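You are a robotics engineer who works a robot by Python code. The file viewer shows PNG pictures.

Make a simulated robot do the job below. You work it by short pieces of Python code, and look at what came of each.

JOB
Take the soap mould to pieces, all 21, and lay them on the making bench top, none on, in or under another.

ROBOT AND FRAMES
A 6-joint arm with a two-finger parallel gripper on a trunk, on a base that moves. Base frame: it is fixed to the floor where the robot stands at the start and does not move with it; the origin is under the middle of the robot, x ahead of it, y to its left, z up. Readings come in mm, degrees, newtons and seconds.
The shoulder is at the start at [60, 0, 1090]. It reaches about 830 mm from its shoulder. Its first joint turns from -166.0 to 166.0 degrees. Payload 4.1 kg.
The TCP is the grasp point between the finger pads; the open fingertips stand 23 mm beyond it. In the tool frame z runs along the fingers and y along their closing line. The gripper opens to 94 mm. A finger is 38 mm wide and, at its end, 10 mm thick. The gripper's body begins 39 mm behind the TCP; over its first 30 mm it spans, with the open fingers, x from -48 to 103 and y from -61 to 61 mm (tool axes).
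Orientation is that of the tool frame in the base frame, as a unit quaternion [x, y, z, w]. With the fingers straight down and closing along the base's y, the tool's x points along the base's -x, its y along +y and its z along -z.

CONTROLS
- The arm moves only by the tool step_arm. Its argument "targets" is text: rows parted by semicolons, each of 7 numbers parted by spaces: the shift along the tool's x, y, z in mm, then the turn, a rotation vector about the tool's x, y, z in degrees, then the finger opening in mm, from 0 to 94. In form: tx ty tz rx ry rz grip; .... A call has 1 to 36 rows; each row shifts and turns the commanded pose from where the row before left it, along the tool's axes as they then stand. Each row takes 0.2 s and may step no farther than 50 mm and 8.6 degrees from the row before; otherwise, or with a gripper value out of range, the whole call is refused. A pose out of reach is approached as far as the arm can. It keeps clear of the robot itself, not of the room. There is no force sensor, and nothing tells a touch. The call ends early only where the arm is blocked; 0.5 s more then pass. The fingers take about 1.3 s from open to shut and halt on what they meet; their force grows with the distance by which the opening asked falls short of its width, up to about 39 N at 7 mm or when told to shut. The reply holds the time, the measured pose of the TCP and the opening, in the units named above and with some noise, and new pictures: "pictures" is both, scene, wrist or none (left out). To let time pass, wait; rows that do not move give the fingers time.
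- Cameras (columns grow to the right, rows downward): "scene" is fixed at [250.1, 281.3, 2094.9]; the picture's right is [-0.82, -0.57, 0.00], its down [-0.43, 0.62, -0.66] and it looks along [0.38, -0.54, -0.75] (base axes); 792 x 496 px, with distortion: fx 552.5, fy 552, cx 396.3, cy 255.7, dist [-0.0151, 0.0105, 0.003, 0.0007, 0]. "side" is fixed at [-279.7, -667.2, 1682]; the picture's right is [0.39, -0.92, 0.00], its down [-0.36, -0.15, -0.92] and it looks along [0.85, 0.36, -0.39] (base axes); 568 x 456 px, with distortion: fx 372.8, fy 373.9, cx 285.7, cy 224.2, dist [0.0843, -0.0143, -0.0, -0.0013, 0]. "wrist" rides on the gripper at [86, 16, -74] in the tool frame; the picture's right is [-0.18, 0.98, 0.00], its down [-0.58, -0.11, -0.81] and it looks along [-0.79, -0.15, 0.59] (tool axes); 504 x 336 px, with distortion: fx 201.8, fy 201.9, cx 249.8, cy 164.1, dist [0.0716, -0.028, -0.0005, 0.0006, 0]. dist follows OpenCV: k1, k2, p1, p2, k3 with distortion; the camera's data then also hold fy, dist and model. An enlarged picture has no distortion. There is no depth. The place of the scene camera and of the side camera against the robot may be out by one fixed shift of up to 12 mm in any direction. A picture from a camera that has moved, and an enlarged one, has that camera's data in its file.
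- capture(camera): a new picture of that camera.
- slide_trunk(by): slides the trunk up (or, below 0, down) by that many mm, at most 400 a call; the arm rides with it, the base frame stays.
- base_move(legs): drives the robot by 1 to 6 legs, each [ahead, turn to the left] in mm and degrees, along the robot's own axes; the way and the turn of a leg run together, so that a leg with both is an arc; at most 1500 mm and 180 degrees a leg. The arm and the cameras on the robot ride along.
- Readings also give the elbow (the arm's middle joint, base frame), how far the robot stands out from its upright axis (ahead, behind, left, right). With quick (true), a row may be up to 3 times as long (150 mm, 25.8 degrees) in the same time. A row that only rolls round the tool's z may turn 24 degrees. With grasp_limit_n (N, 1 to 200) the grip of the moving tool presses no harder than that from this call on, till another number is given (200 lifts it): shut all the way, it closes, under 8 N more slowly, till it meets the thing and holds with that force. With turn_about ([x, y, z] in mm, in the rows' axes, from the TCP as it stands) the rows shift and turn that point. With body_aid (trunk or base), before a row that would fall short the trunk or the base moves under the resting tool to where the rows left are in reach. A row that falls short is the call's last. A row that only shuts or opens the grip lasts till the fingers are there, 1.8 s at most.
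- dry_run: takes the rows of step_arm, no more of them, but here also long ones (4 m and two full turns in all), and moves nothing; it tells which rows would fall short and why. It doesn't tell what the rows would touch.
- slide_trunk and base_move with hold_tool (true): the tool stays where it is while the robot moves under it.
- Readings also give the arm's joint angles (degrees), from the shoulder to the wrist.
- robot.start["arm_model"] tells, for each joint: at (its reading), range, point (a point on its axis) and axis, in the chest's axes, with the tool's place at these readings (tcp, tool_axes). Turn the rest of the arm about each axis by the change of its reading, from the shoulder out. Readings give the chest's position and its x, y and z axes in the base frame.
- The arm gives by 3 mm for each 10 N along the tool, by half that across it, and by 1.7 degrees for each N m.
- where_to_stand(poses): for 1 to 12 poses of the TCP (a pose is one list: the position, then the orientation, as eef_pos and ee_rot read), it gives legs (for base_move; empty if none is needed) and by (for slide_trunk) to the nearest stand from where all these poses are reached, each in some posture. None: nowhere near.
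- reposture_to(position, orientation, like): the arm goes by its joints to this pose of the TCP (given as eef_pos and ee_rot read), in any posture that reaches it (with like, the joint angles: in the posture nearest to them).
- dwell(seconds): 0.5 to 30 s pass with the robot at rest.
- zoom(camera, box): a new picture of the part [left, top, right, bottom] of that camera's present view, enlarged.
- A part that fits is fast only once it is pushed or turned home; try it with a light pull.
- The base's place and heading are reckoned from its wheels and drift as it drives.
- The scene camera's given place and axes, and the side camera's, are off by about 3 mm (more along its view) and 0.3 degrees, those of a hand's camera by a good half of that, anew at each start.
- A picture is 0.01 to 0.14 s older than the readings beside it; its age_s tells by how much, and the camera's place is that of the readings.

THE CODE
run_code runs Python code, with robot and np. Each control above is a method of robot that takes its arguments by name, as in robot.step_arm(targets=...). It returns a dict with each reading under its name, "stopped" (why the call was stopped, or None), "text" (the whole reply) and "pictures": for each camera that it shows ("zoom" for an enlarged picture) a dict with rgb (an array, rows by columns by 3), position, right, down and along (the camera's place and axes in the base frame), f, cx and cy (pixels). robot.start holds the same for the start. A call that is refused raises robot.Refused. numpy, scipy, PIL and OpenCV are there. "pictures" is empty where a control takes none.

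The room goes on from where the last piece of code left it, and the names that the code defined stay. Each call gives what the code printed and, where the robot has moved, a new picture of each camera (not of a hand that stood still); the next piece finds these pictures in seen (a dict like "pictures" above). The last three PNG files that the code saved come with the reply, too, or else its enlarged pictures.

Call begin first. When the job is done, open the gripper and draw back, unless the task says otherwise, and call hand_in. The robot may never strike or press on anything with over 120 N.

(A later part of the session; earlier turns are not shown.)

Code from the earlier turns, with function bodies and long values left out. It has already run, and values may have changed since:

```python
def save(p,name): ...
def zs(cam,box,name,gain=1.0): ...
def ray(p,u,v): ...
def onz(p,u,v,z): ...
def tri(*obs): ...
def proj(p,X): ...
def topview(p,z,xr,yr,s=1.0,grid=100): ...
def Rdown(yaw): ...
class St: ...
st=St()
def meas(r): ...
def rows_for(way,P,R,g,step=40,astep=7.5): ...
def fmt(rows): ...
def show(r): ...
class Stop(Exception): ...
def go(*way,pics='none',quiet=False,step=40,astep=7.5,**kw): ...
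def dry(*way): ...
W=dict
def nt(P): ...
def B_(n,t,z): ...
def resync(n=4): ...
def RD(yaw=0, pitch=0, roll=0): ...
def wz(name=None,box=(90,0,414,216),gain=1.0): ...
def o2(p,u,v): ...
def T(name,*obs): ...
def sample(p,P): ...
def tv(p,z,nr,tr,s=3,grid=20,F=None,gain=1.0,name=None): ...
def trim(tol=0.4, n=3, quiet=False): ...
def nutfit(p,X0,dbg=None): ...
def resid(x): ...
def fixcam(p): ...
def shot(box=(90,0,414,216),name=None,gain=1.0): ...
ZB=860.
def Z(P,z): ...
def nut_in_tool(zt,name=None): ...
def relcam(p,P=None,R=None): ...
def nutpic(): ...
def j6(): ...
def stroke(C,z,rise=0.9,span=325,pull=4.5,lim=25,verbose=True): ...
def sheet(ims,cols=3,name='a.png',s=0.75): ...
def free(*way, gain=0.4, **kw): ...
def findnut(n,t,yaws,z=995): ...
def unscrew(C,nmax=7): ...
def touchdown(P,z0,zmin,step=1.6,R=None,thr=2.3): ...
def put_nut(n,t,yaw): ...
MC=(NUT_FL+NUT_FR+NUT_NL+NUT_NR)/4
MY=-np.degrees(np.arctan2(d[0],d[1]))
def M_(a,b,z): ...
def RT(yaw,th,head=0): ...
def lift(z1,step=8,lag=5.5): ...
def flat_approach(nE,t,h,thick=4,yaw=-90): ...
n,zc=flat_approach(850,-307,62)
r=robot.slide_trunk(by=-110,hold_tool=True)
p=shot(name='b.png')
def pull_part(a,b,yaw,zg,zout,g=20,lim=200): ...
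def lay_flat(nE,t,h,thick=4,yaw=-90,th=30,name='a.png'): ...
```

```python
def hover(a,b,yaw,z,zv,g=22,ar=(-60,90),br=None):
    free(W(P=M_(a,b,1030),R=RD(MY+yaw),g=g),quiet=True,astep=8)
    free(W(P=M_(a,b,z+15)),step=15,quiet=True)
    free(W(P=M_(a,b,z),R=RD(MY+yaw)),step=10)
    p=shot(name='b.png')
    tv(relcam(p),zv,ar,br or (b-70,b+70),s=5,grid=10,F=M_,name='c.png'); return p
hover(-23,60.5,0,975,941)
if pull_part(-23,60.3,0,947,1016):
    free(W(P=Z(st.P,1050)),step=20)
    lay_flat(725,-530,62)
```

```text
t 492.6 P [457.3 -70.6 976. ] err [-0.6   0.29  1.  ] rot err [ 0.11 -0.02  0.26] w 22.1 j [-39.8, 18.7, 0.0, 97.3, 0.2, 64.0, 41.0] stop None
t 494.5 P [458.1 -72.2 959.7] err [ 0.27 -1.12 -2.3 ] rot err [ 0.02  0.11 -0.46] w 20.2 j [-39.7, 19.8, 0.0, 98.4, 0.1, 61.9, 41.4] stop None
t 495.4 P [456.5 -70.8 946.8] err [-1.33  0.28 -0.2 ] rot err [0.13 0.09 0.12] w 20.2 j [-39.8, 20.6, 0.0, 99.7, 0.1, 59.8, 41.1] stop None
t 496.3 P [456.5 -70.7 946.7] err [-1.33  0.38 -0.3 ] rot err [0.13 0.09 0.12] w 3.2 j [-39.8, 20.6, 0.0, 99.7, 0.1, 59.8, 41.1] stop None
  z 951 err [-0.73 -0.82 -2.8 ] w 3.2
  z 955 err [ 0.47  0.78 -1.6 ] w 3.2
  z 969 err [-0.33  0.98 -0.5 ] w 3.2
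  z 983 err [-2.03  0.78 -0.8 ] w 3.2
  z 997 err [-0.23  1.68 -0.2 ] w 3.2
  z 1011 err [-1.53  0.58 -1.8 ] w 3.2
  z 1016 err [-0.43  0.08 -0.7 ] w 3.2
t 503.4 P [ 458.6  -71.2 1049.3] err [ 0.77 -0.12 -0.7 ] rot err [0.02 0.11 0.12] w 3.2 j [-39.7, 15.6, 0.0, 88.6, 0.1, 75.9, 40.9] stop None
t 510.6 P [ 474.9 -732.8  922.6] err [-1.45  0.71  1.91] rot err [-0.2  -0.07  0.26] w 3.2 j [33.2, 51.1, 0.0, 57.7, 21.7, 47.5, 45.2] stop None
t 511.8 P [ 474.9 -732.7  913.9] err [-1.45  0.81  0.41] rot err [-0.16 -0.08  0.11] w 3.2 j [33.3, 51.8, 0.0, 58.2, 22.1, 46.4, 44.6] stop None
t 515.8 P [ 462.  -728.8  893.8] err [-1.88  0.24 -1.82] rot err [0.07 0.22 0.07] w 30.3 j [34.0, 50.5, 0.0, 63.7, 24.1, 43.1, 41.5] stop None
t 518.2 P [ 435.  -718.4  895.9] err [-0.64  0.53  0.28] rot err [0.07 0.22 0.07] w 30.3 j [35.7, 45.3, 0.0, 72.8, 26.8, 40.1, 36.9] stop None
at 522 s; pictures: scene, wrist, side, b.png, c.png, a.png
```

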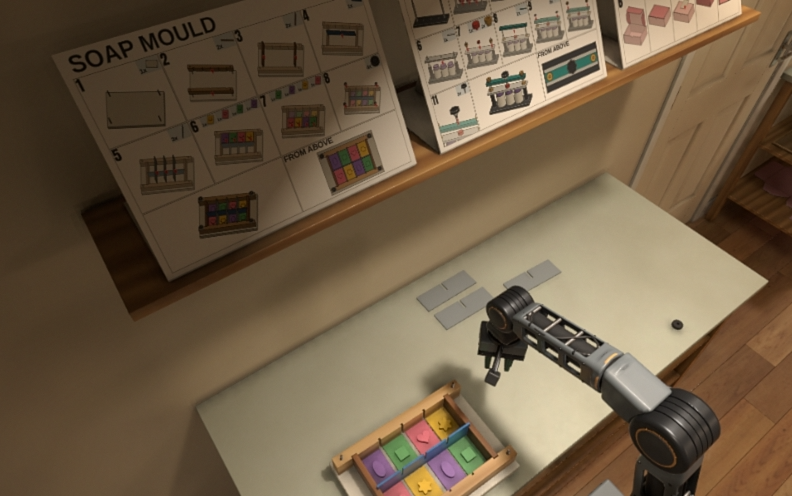

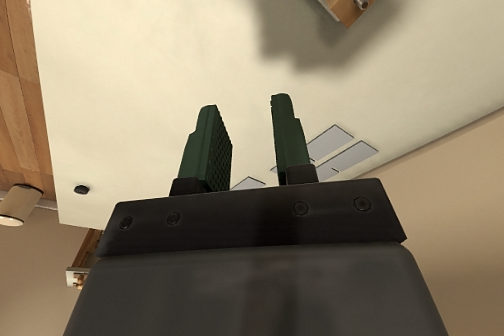

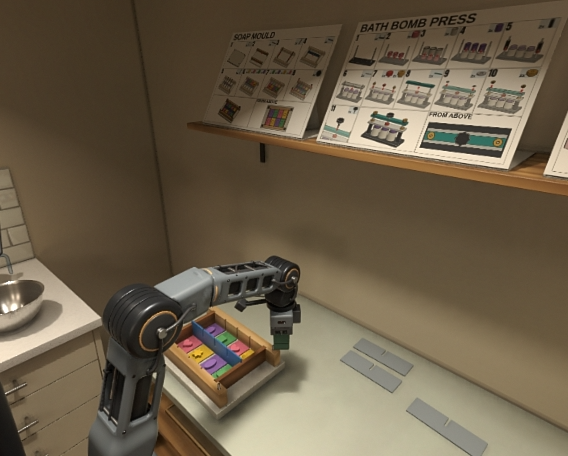

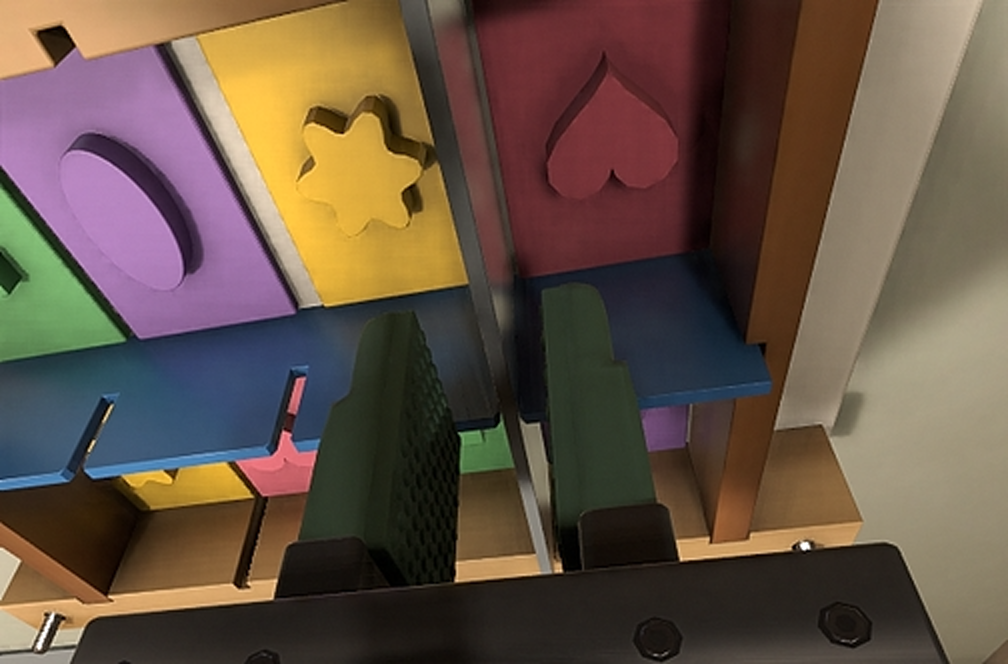

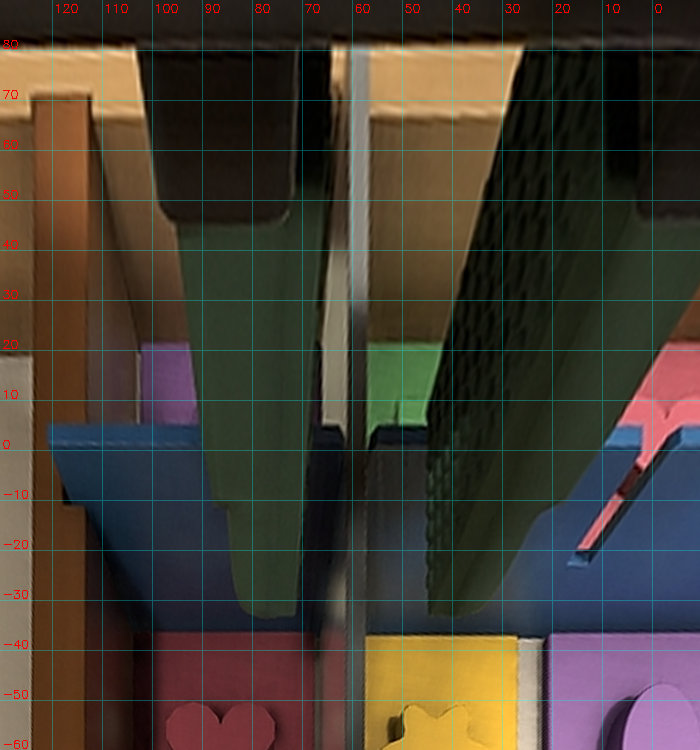

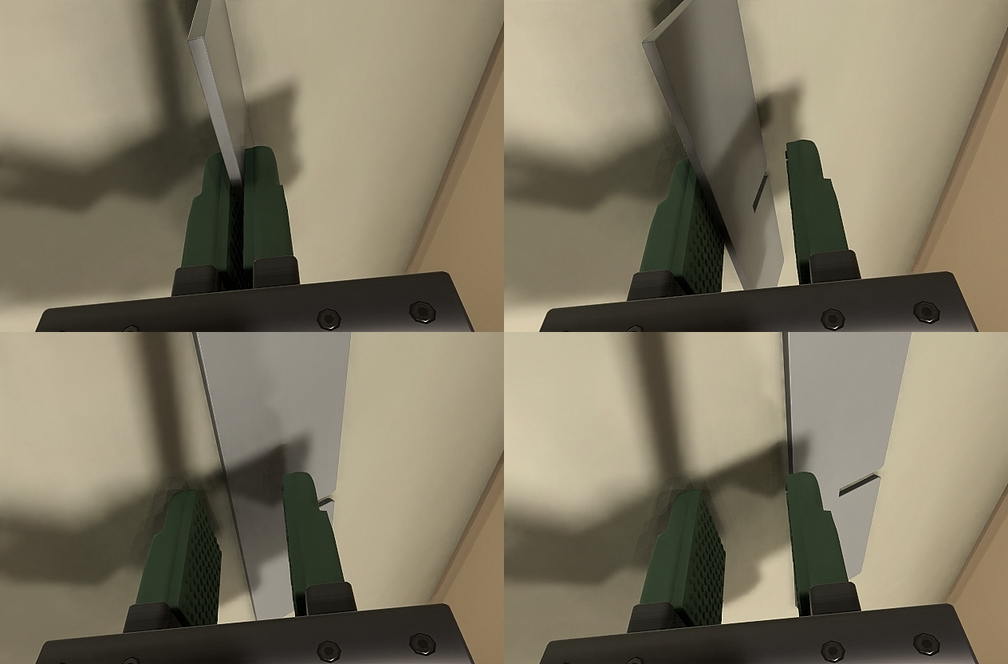

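```python
hover(1,0,-90,975,941,ar=(-50,50),br=(-130,70));
```

```text
t 525.5 P [ 457.8 -135.3  974.6] err [-0.71  0.68 -0.4 ] rot err [0.03 0.16 0.17] w 22.0 j [-31.9, 15.8, 0.0, 101.2, 0.1, 63.1, 123.2] stop None
at 526 s; pictures: scene, wrist, side, b.png, c.png
```

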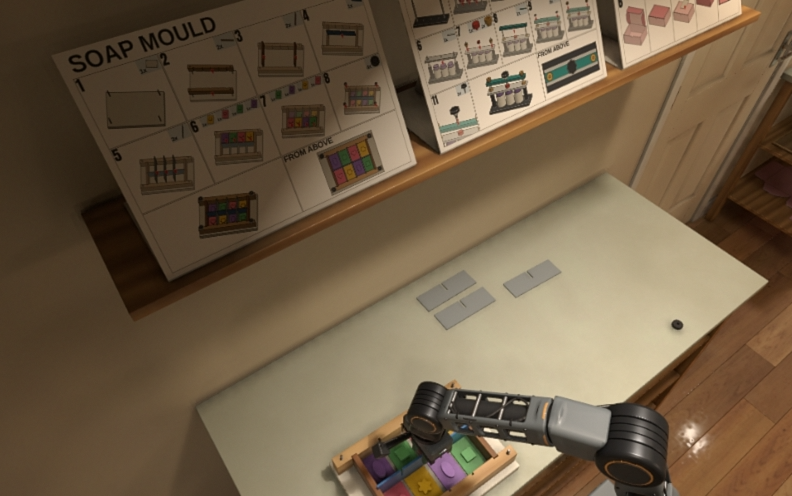

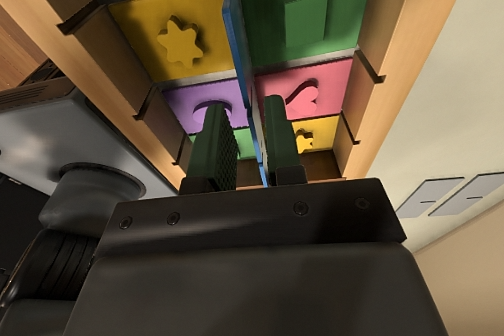

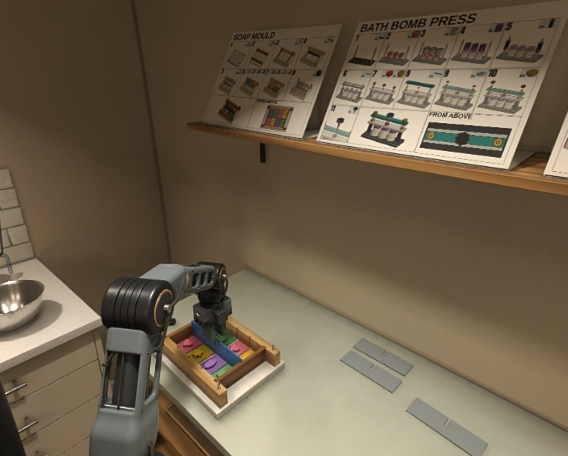

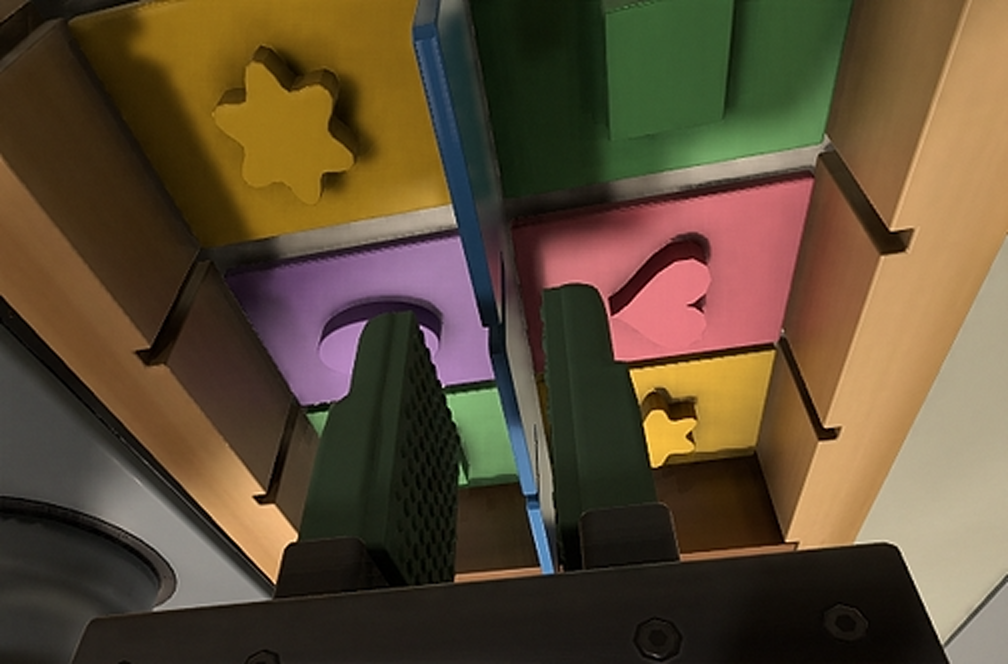

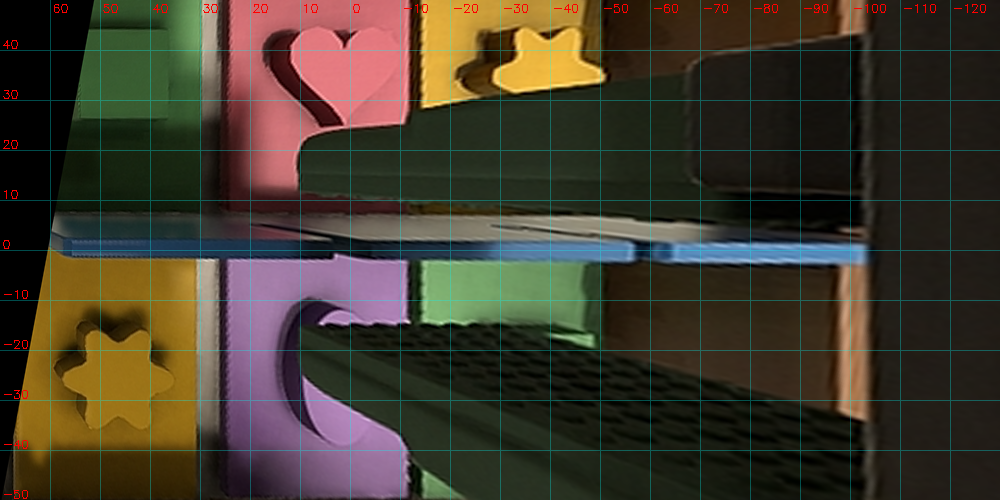

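```python
if pull_part(0.2,0,-90,947,1016):
    free(W(P=Z(st.P,1050)),step=20)
    lay_flat(830,-75,62,th=36)
```

```text
t 527.0 P [ 457.1 -136.2  961. ] err [-0.66 -0.51 -1.  ] rot err [ 0.26 -0.38 -0.34] w 20.0 j [-31.6, 16.5, 0.0, 102.8, 0.3, 60.5, 123.3] stop None
t 527.9 P [ 457.6 -135.7  947.3] err [-0.16 -0.01  0.3 ] rot err [0.06 0.32 0.23] w 20.4 j [-31.7, 17.8, 0.0, 103.5, 0.0, 59.0, 122.9] stop None
t 528.6 P [ 457.4 -135.5  947.2] err [-0.36  0.19  0.2 ] rot err [-0.04  0.25  0.01] w 3.4 j [-31.7, 17.7, 0.0, 103.5, 0.1, 59.0, 123.1] stop None
  z 951 err [ 0.54 -1.11  0.  ] w 3.3
  z 955 err [ 0.44  0.19 -0.8 ] w 3.3
  z 969 err [ 0.84 -0.01  0.6 ] w 3.3
  z 983 err [ 0.24 -0.51  0.4 ] w 3.3
  z 997 err [ 0.94  0.19 -0.3 ] w 3.3
  z 1011 err [ 1.34 -0.11  0.6 ] w 3.3
  z 1016 err [1.44 0.59 1.6 ] w 3.3
t 534.9 P [ 458.9 -137.  1049.1] err [ 1.14 -1.31 -0.9 ] rot err [ 0.04 -0.25 -0.09] w 3.3 j [-31.7, 12.0, 0.0, 93.2, 0.0, 74.5, 123.3] stop None
t 541.7 P [ 725.  -338.6  916.6] err [ 1.65  0.06 -0.73] rot err [ 0.09  0.03 -0.06] w 3.3 j [-12.4, 52.9, 0.0, 57.2, -12.7, 35.2, 110.6] stop None
t 542.6 P [ 723.1 -337.1  910. ] err [-0.25  1.56 -0.13] rot err [ 0.01 -0.12  0.11] w 3.3 j [-12.4, 53.0, 0.0, 58.2, -13.1, 34.1, 111.1] stop None
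t 546.5 P [ 715.5 -333.2  895.8] err [ 2.09  1.9  -0.7 ] rot err [-0.14 -0.09  0.06] w 30.3 j [-12.7, 51.7, 0.0, 63.2, -15.0, 30.5, 113.3] stop None
t 548.8 P [ 685.6 -323.7  897. ] err [0.43 1.29 0.5 ] rot err [-0.14 -0.09  0.06] w 30.3 j [-13.4, 45.5, 0.0, 74.1, -18.2, 26.2, 117.3] stop None
at 553 s; pictures: scene, wrist, side, a.png
```

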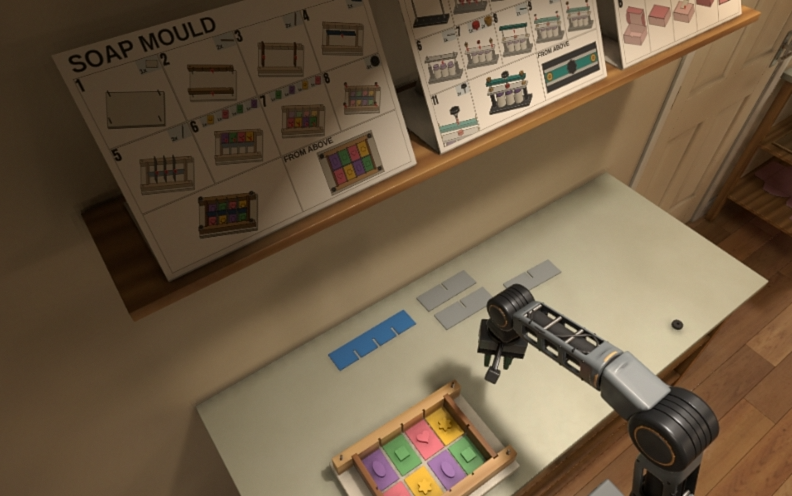

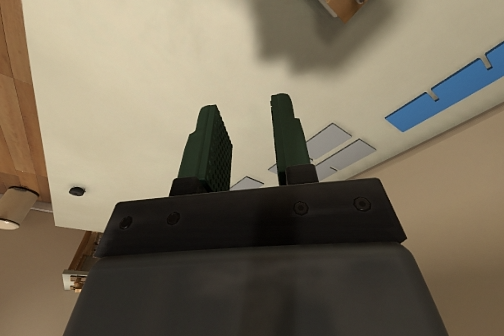

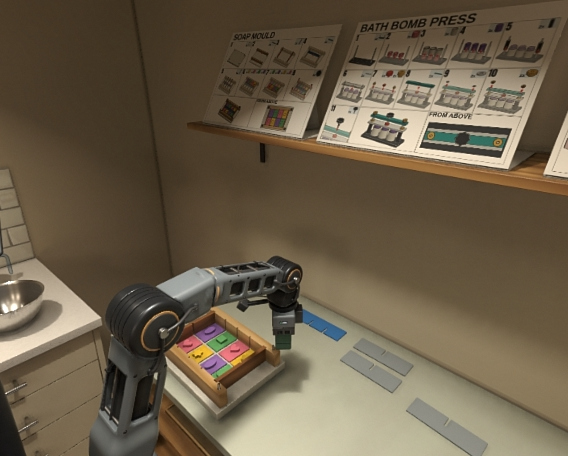

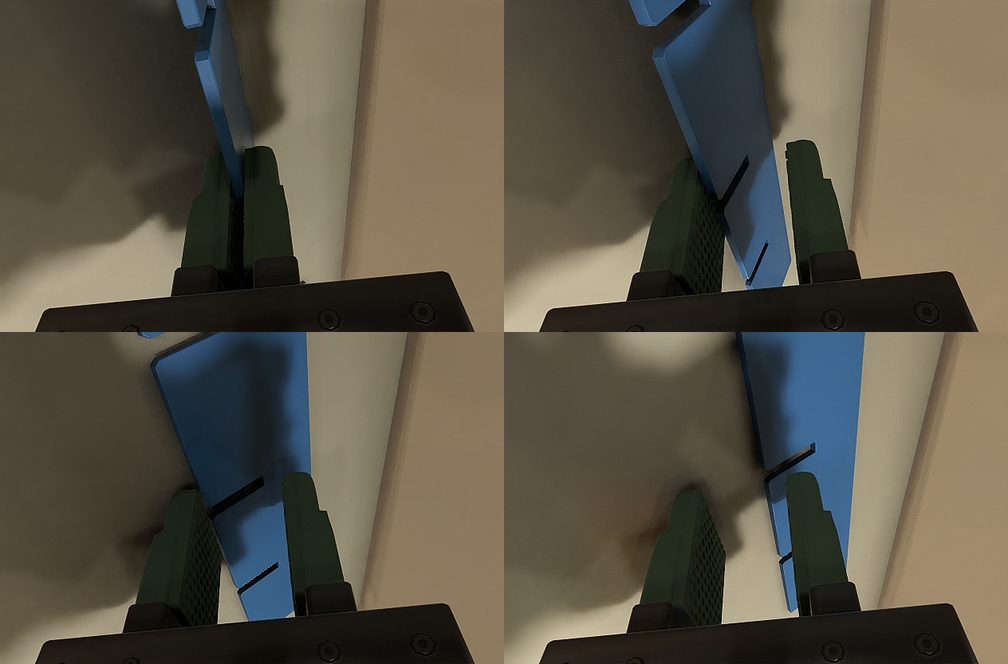

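```python
hover(0,-122.5,0,968,931,g=30);
```

```text
t 556.4 P [ 414.9 -249.3  970.8] err [1.43 0.6  2.8 ] rot err [0.18 0.32 0.12] w 30.3 j [-16.2, 7.4, 0.0, 113.3, 0.3, 59.5, 17.4] stop None
at 557 s; pictures: scene, wrist, side, b.png, c.png
```

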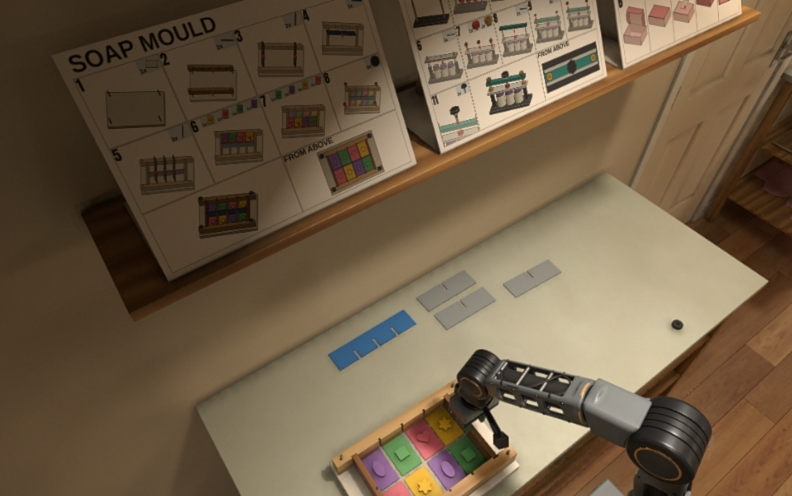

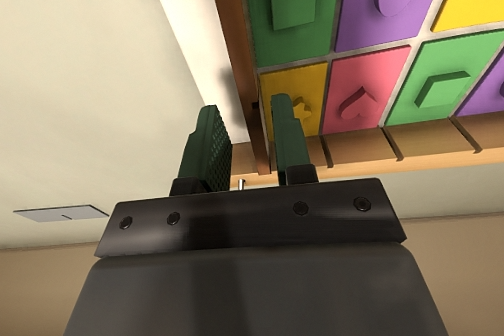

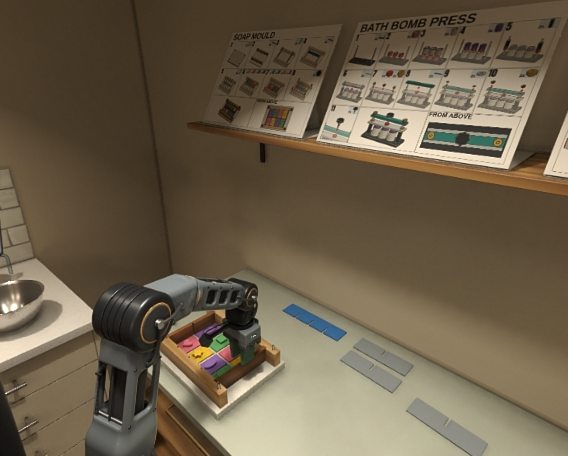

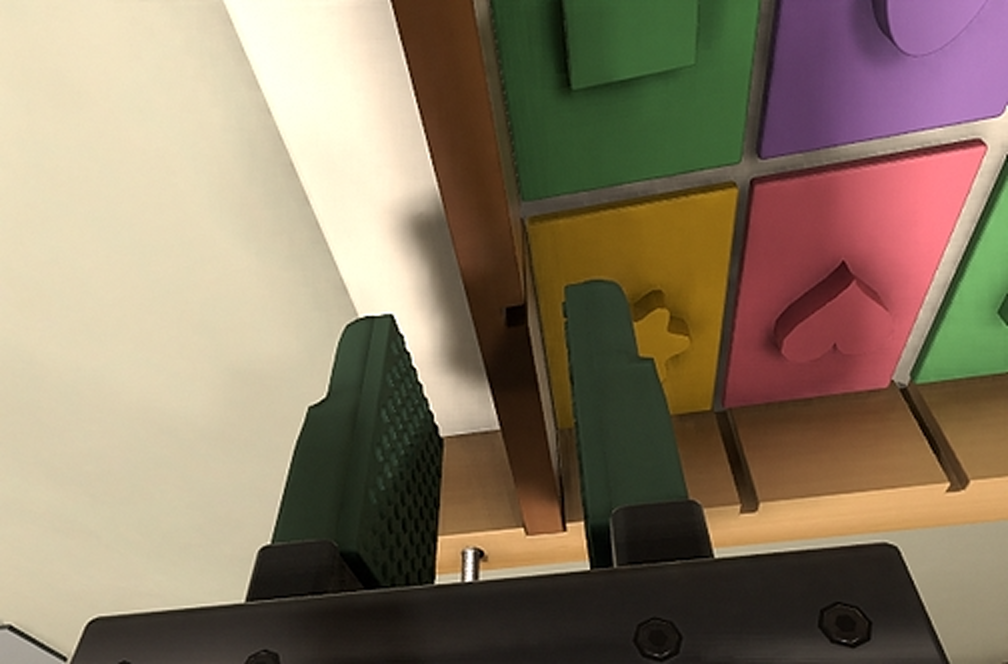

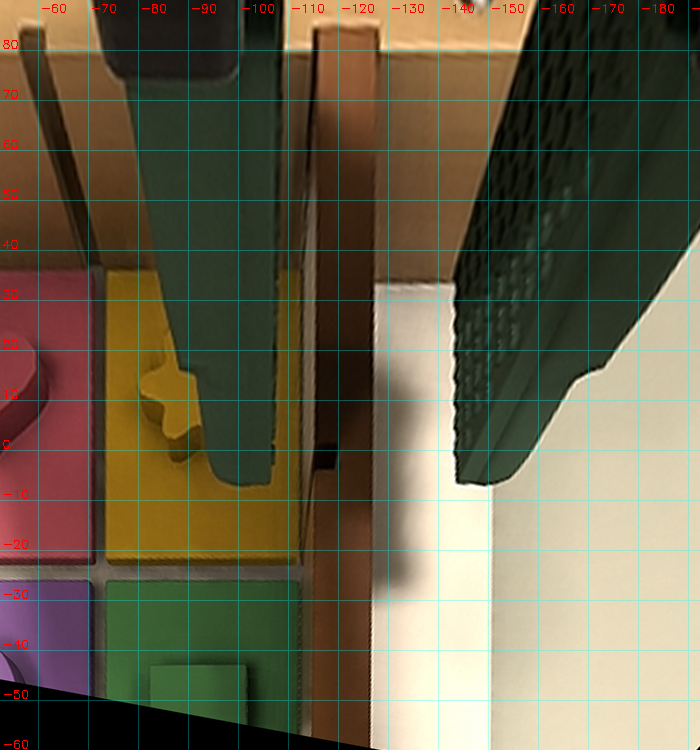

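```python
MY=MY-0.3
if pull_part(0,-121.6,0,938,1010,g=28):
    free(W(P=Z(st.P,1050)),step=20)
    lay_flat(655,-330,53,thick=12,th=32)
```

```text
t 558.0 P [ 413.7 -247.8  953.7] err [0.5  1.03 0.7 ] rot err [0.02 0.11 0.09] w 27.9 j [-16.6, 8.4, 0.0, 115.0, 0.0, 56.7, 18.3] stop None
t 559.0 P [ 413.4 -248.1  937.8] err [ 0.2   0.73 -0.2 ] rot err [-0.11  0.02  0.09] w 27.9 j [-16.4, 9.8, 0.0, 116.3, 0.0, 54.0, 18.0] stop None
t 560.0 P [ 413.4 -248.   937.6] err [ 0.2   0.83 -0.4 ] rot err [0.02 0.11 0.09] w 11.2 j [-16.4, 9.8, 0.0, 116.3, 0.0, 54.0, 18.0] stop None
  z 942 err [0.8  0.43 0.1 ] w 11.2
  z 946 err [-0.3   2.03  0.5 ] w 11.2
  z 960 err [-1.6   1.73  1.3 ] w 11.2
  z 974 err [-2.    0.63 -0.9 ] w 11.2
  z 988 err [-1.3  -1.17 -0.5 ] w 11.2
  z 1002 err [-2.1   1.03 -0.3 ] w 11.2
  z 1010 err [-0.2  -0.27 -0.7 ] w 11.2
t 566.4 P [ 412.6 -247.6 1049.7] err [-0.6   1.23 -0.3 ] rot err [0.02 0.11 0.09] w 11.2 j [-16.5, 2.2, 0.0, 105.2, 0.0, 72.6, 18.2] stop None
t 572.9 P [ 483.4 -523.8  914.4] err [-0.37 -0.07  0.27] rot err [ 0.2   0.04 -0.16] w 11.2 j [16.5, 25.3, 0.0, 104.0, 24.2, 21.7, 53.4] stop None
t 574.0 P [ 483.7 -523.8  905.7] err [-0.07 -0.07 -1.23] rot err [ 0.2   0.04 -0.16] w 11.2 j [16.4, 26.0, 0.0, 104.3, 24.9, 20.8, 52.7] stop None
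t 577.3 P [ 476.1 -521.4  896.8] err [-0.07 -0.39 -1.27] rot err [0.18 0.15 0.26] w 38.4 j [16.8, 25.8, 0.0, 106.5, 28.2, 19.2, 48.6] stop None
t 579.6 P [ 448.7 -510.3  897.6] err [ 0.78  0.59 -0.47] rot err [0.18 0.15 0.26] w 38.4 j [18.0, 21.7, 0.0, 113.0, 33.2, 17.6, 42.5] stop None
at 584 s; pictures: scene, wrist, side, a.png
```

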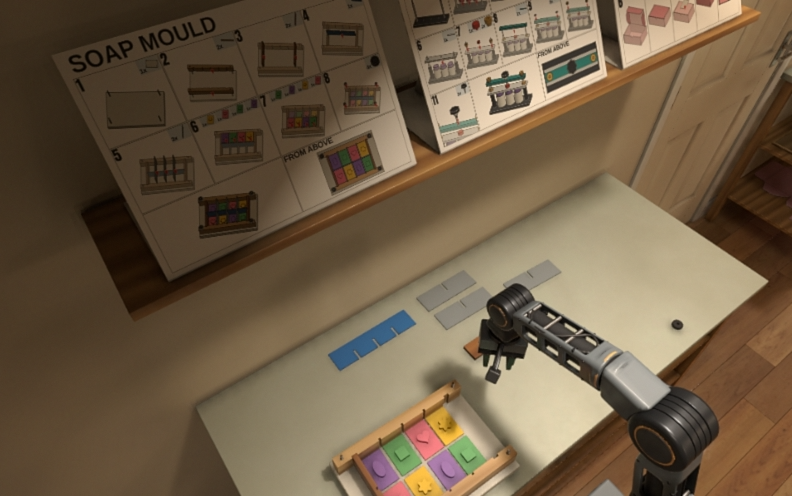

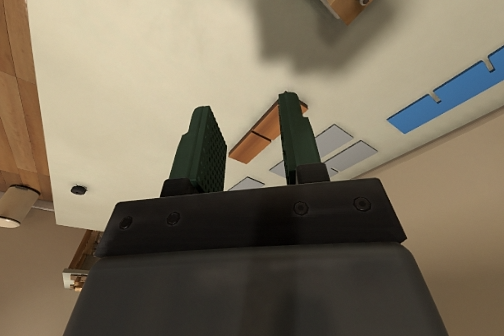

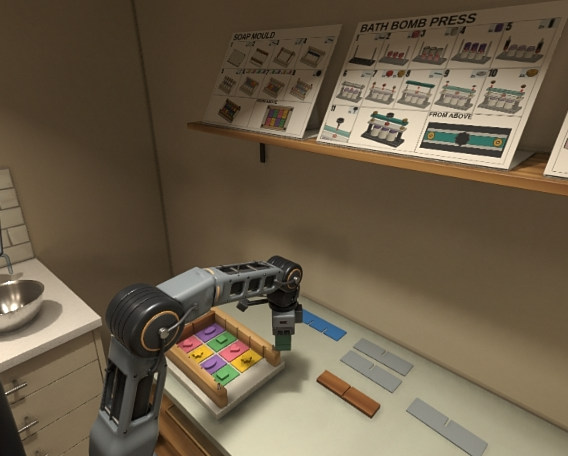

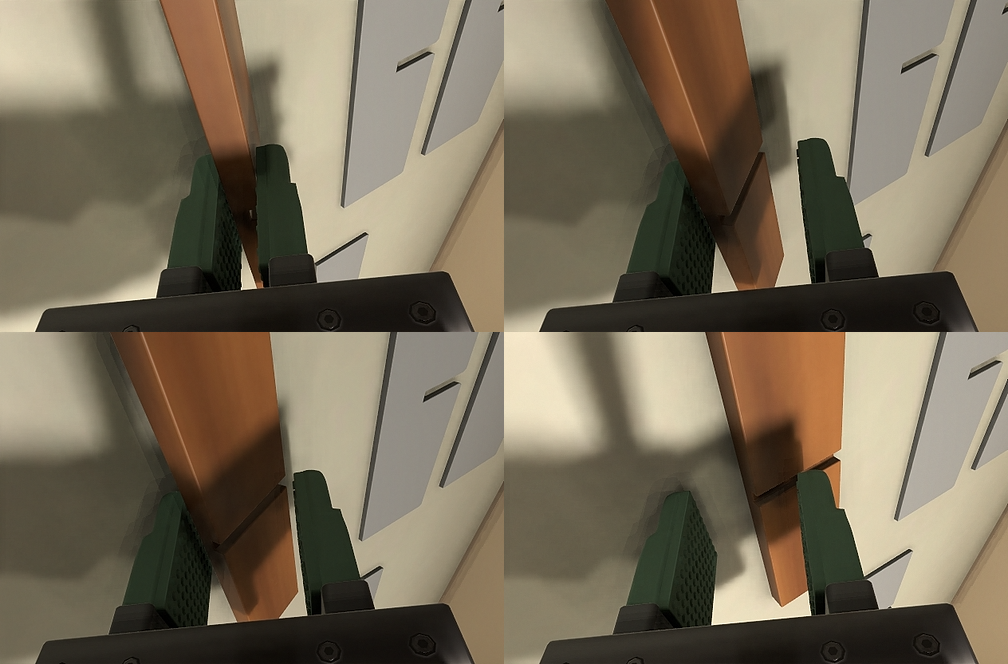

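```python
hover(0,122.5,0,968,931,g=30);
```

```text
t 588.6 P [501.1 -19.6 966.7] err [-1.18  1.97 -1.3 ] rot err [0.13 0.09 0.09] w 30.3 j [-43.5, 29.8, 0.0, 81.9, 0.1, 68.3, 45.1] stop None
at 589 s; pictures: scene, wrist, side, b.png, c.png
```

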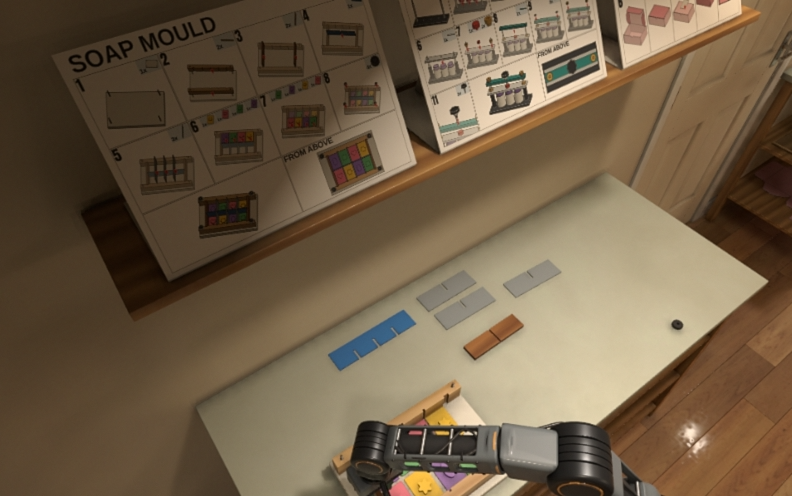

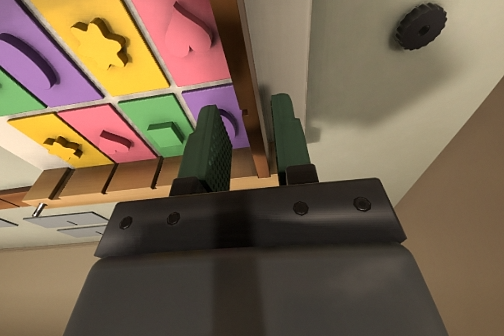

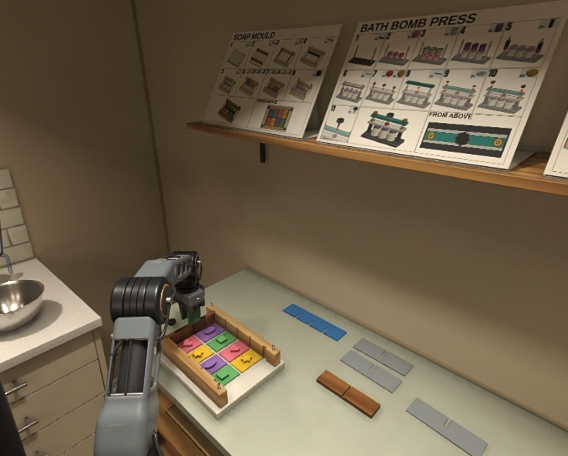

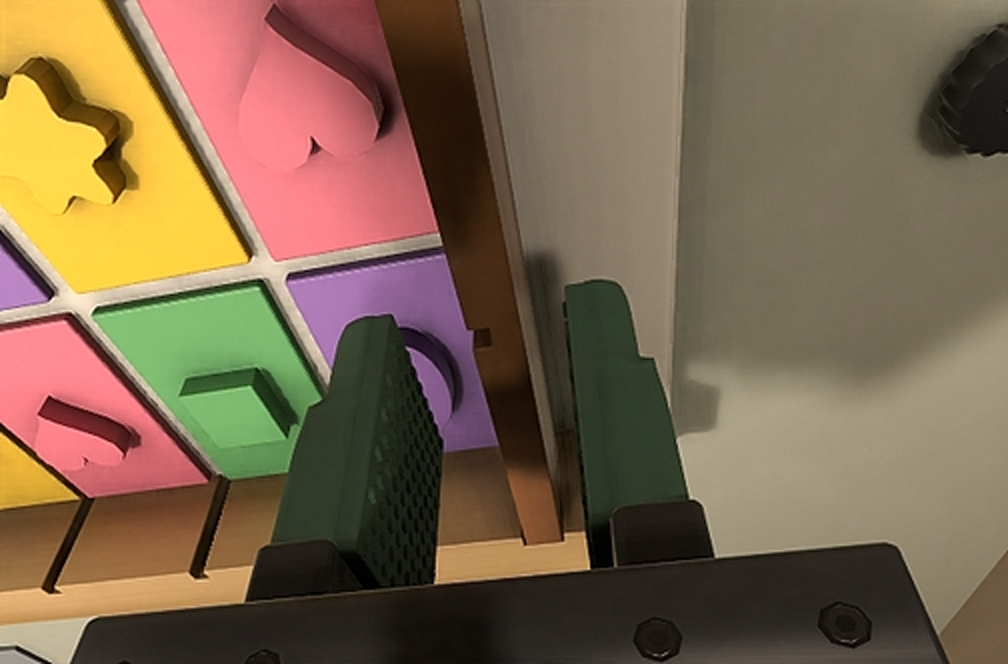

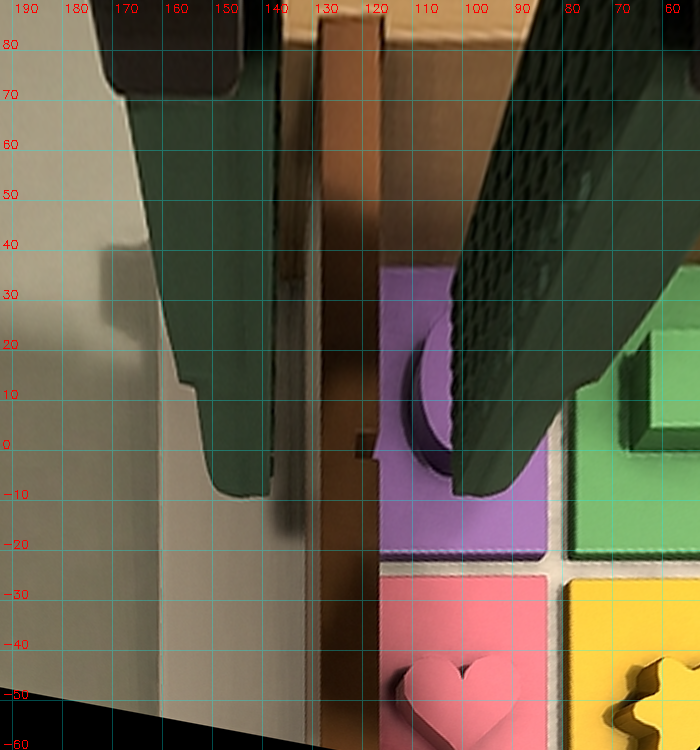

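```python
if pull_part(0,122.5,0,938,1010,g=28):
    free(W(P=Z(st.P,1050)),step=20)
    lay_flat(628,-555,53,thick=12,th=32)
TS=[]
for a,b,yaw in [(10,-10,0),(-10,10,180-0.01)]:
    pass
free(W(P=M_(-10,-5,1040),R=RD(MY,18),g=94)); TS.append(shot(name='b.png'))
free(W(P=M_(-20,40,1010),R=RD(MY-90,5),g=94)); TS.append(shot(name='c.png'))
```

```text
t 590.0 P [505.2 -19.8 953.1] err [2.92 1.77 0.1 ] rot err [-0.11  0.02  0.31] w 28.4 j [-43.3, 30.9, 0.0, 82.6, 0.1, 66.7, 44.9] stop None
t 590.9 P [503.5 -22.3 939.2] err [ 1.22 -0.73  1.2 ] rot err [-0.11  0.02  0.31] w 28.4 j [-43.2, 31.7, 0.0, 83.9, 0.1, 64.5, 44.8] stop None
t 591.7 P [503.6 -22.1 939.1] err [ 1.32 -0.53  1.1 ] rot err [-0.09  0.13  0.31] w 11.3 j [-43.2, 31.8, 0.0, 83.9, 0.1, 64.5, 44.8] stop None
  z 942 err [ 0.52 -0.03 -0.1 ] w 11.2
  z 946 err [-0.28 -0.43  1.4 ] w 11.2
  z 960 err [-0.18 -1.23 -0.3 ] w 11.2
  z 974 err [ 0.32 -0.73  0.9 ] w 11.2
  z 988 err [-2.68 -1.73  1.2 ] w 11.2
  z 1002 err [-1.68 -1.13  1.4 ] w 11.2
  z 1010 err [ 1.22 -1.23  2.8 ] w 11.2
t 597.7 P [ 504.7  -22.8 1052. ] err [ 2.42 -1.23  2.  ] rot err [-0.07  0.25 -0.03] w 11.2 j [-43.1, 27.4, 0.0, 71.1, 0.1, 81.6, 44.8] stop None
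t 606.2 P [ 382.3 -725.6  915.5] err [-0.2   0.86  1.37] rot err [-0.18 -0.05 -0.09] w 11.2 j [41.1, 39.3, 0.0, 80.7, 33.0, 39.5, 27.0] stop None
t 607.5 P [ 382.3 -726.7  907.6] err [-0.2  -0.24  0.67] rot err [ 0.05 -0.19 -0.11] w 11.2 j [41.1, 39.9, 0.0, 81.0, 33.9, 38.9, 26.1] stop None
t 610.9 P [ 374.8 -722.   897.2] err [-0.1   1.74 -0.87] rot err [ 0.03 -0.17 -0.02] w 38.4 j [41.6, 39.3, 0.0, 83.8, 35.8, 37.3, 23.4] stop None
t 613.1 P [ 346.1 -712.5  896.4] err [-0.56  1.12 -1.67] rot err [ 0.03 -0.17 -0.02] w 38.4 j [44.0, 35.8, 0.0, 90.0, 38.8, 36.4, 18.0] stop None
t 619.6 P [ 448.7 -134.9 1036.6] err [ 2.26  1.72 -3.4 ] rot err [-0.07 -0.08  0.41] w 94.0 j [-28.5, 19.6, 0.0, 86.6, 8.9, 89.5, 28.6] stop None
t 623.0 P [ 451.1  -92.3 1010.9] err [-2.45 -1.22  0.9 ] rot err [ 0.52 -0.05 -0.13] w 94.0 j [-35.7, 12.6, 0.0, 99.4, 4.9, 64.8, 125.8] stop None
at 624 s; pictures: scene, wrist, side, a.png, b.png, c.png
```

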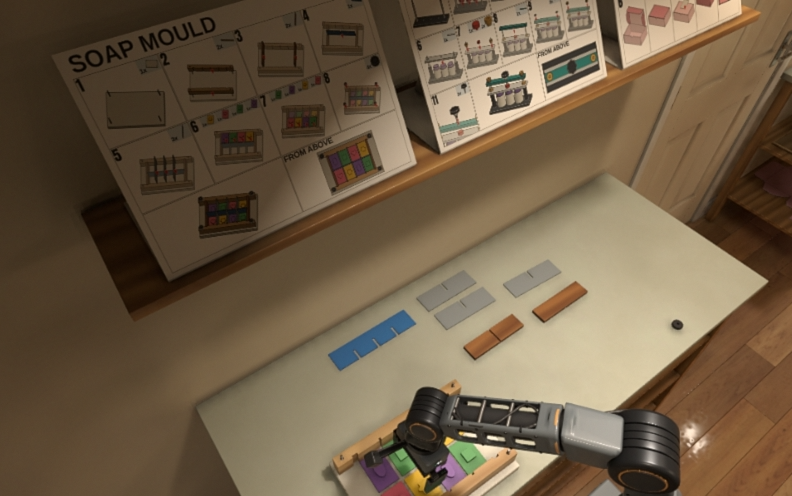

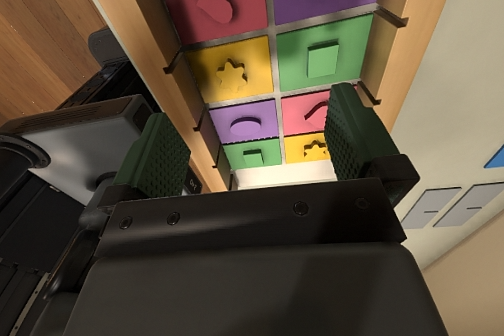

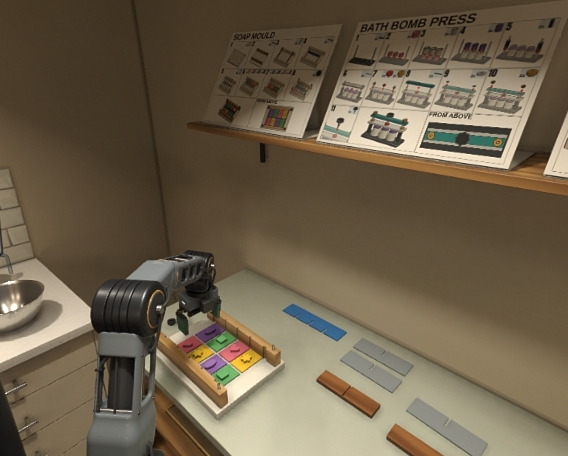

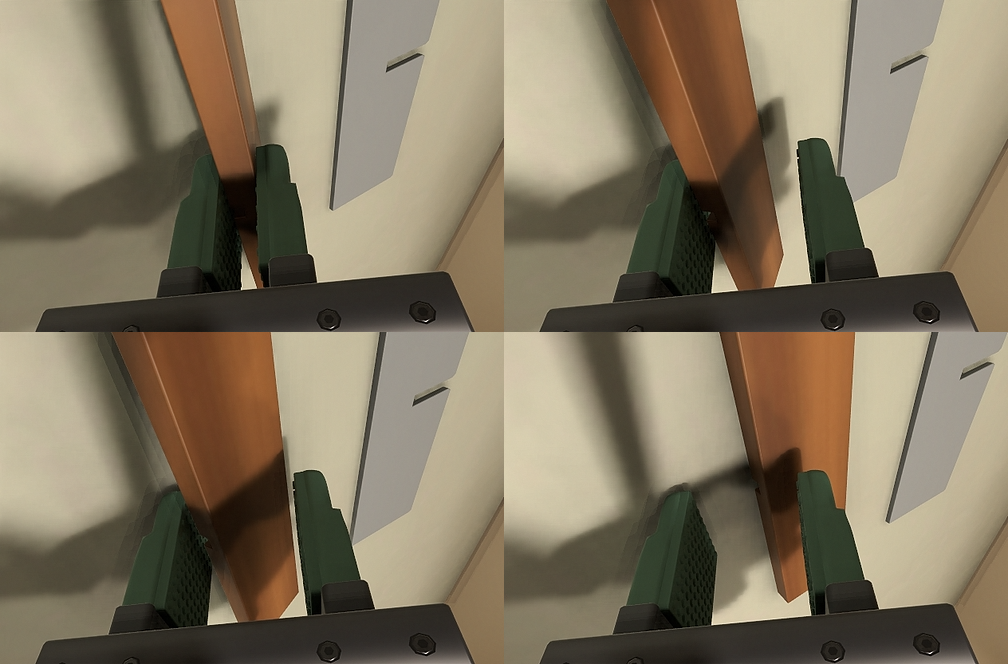

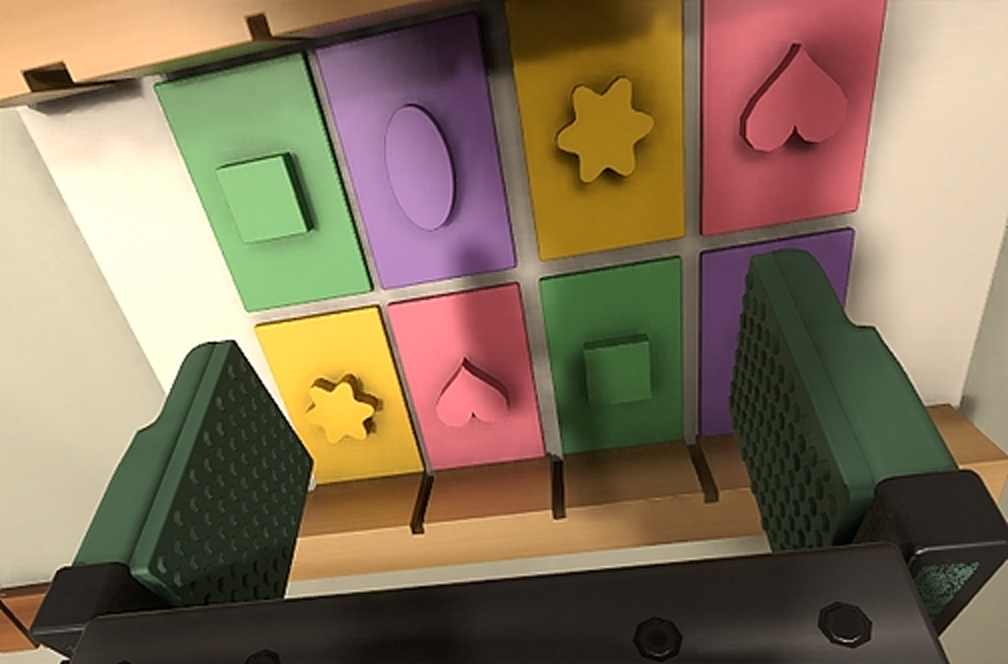

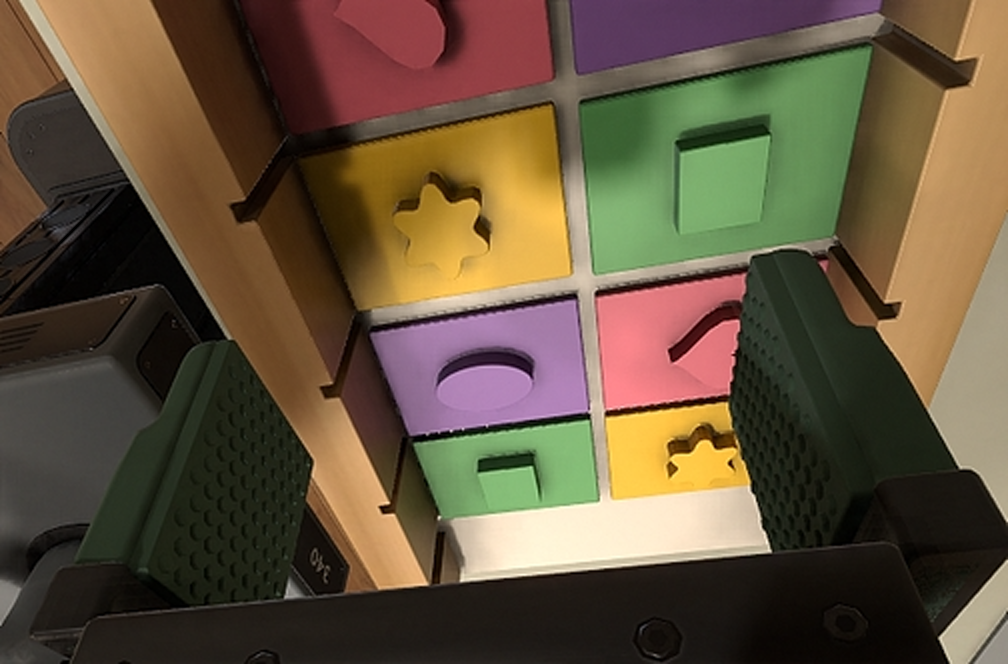

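```python
def ab(X):
    v=nt(X)-nt(MC); c,s=np.cos(np.radians(MY)),np.sin(np.radians(MY)); return np.array([v[0]*c+v[1]*s,-v[0]*s+v[1]*c,X[2]])
for nm,u,v in [('sq',(289,153),(478,475)),('sq',(306,231),(531,468)),('sq',(237,243),(536,502)),('sq2',(584,349),(679,233)),('sq2',(650,341),(678,153)),('sq2',(651,398),(769,135)),('tile',(540,261),(571,274)),('tile',(684,234),(553,105)),('tile',(541,281),(593,274)),('tile',(681,258),(580,103))]:
    X,e=tri(o2(TS[0],*u),o2(TS[1],*v)); print(nm,ab(X),e)
tv(TS[0],895,(-100,100),(-140,140),s=4,grid=10,F=M_,name='a.png');
tv(TS[1],895,(-100,100),(-140,140),s=4,grid=10,F=M_,name='b.png');
```

```text
sq [-53.4  -72.08 903.23] [1.25 1.25]
sq [-29.72 -75.58 900.06] [0.04 0.04]
sq [ -30.27 -103.5   895.95] [1.19 1.19]
sq2 [ 30.68  17.86 897.47] [0.09 0.09]
sq2 [ 29.43  43.04 901.14] [0.18 0.18]
sq2 [ 54.3   42.76 899.8 ] [0.33 0.33]
tile [ -3.55   5.19 889.41] [0.27 0.27]
tile [ -4.05  57.79 889.25] [0.4 0.4]
tile [  3.72   4.53 890.4 ] [0.13 0.13]
tile [  3.87  56.79 889.51] [0.02 0.02]
at 624 s; pictures: a.png, b.png
```

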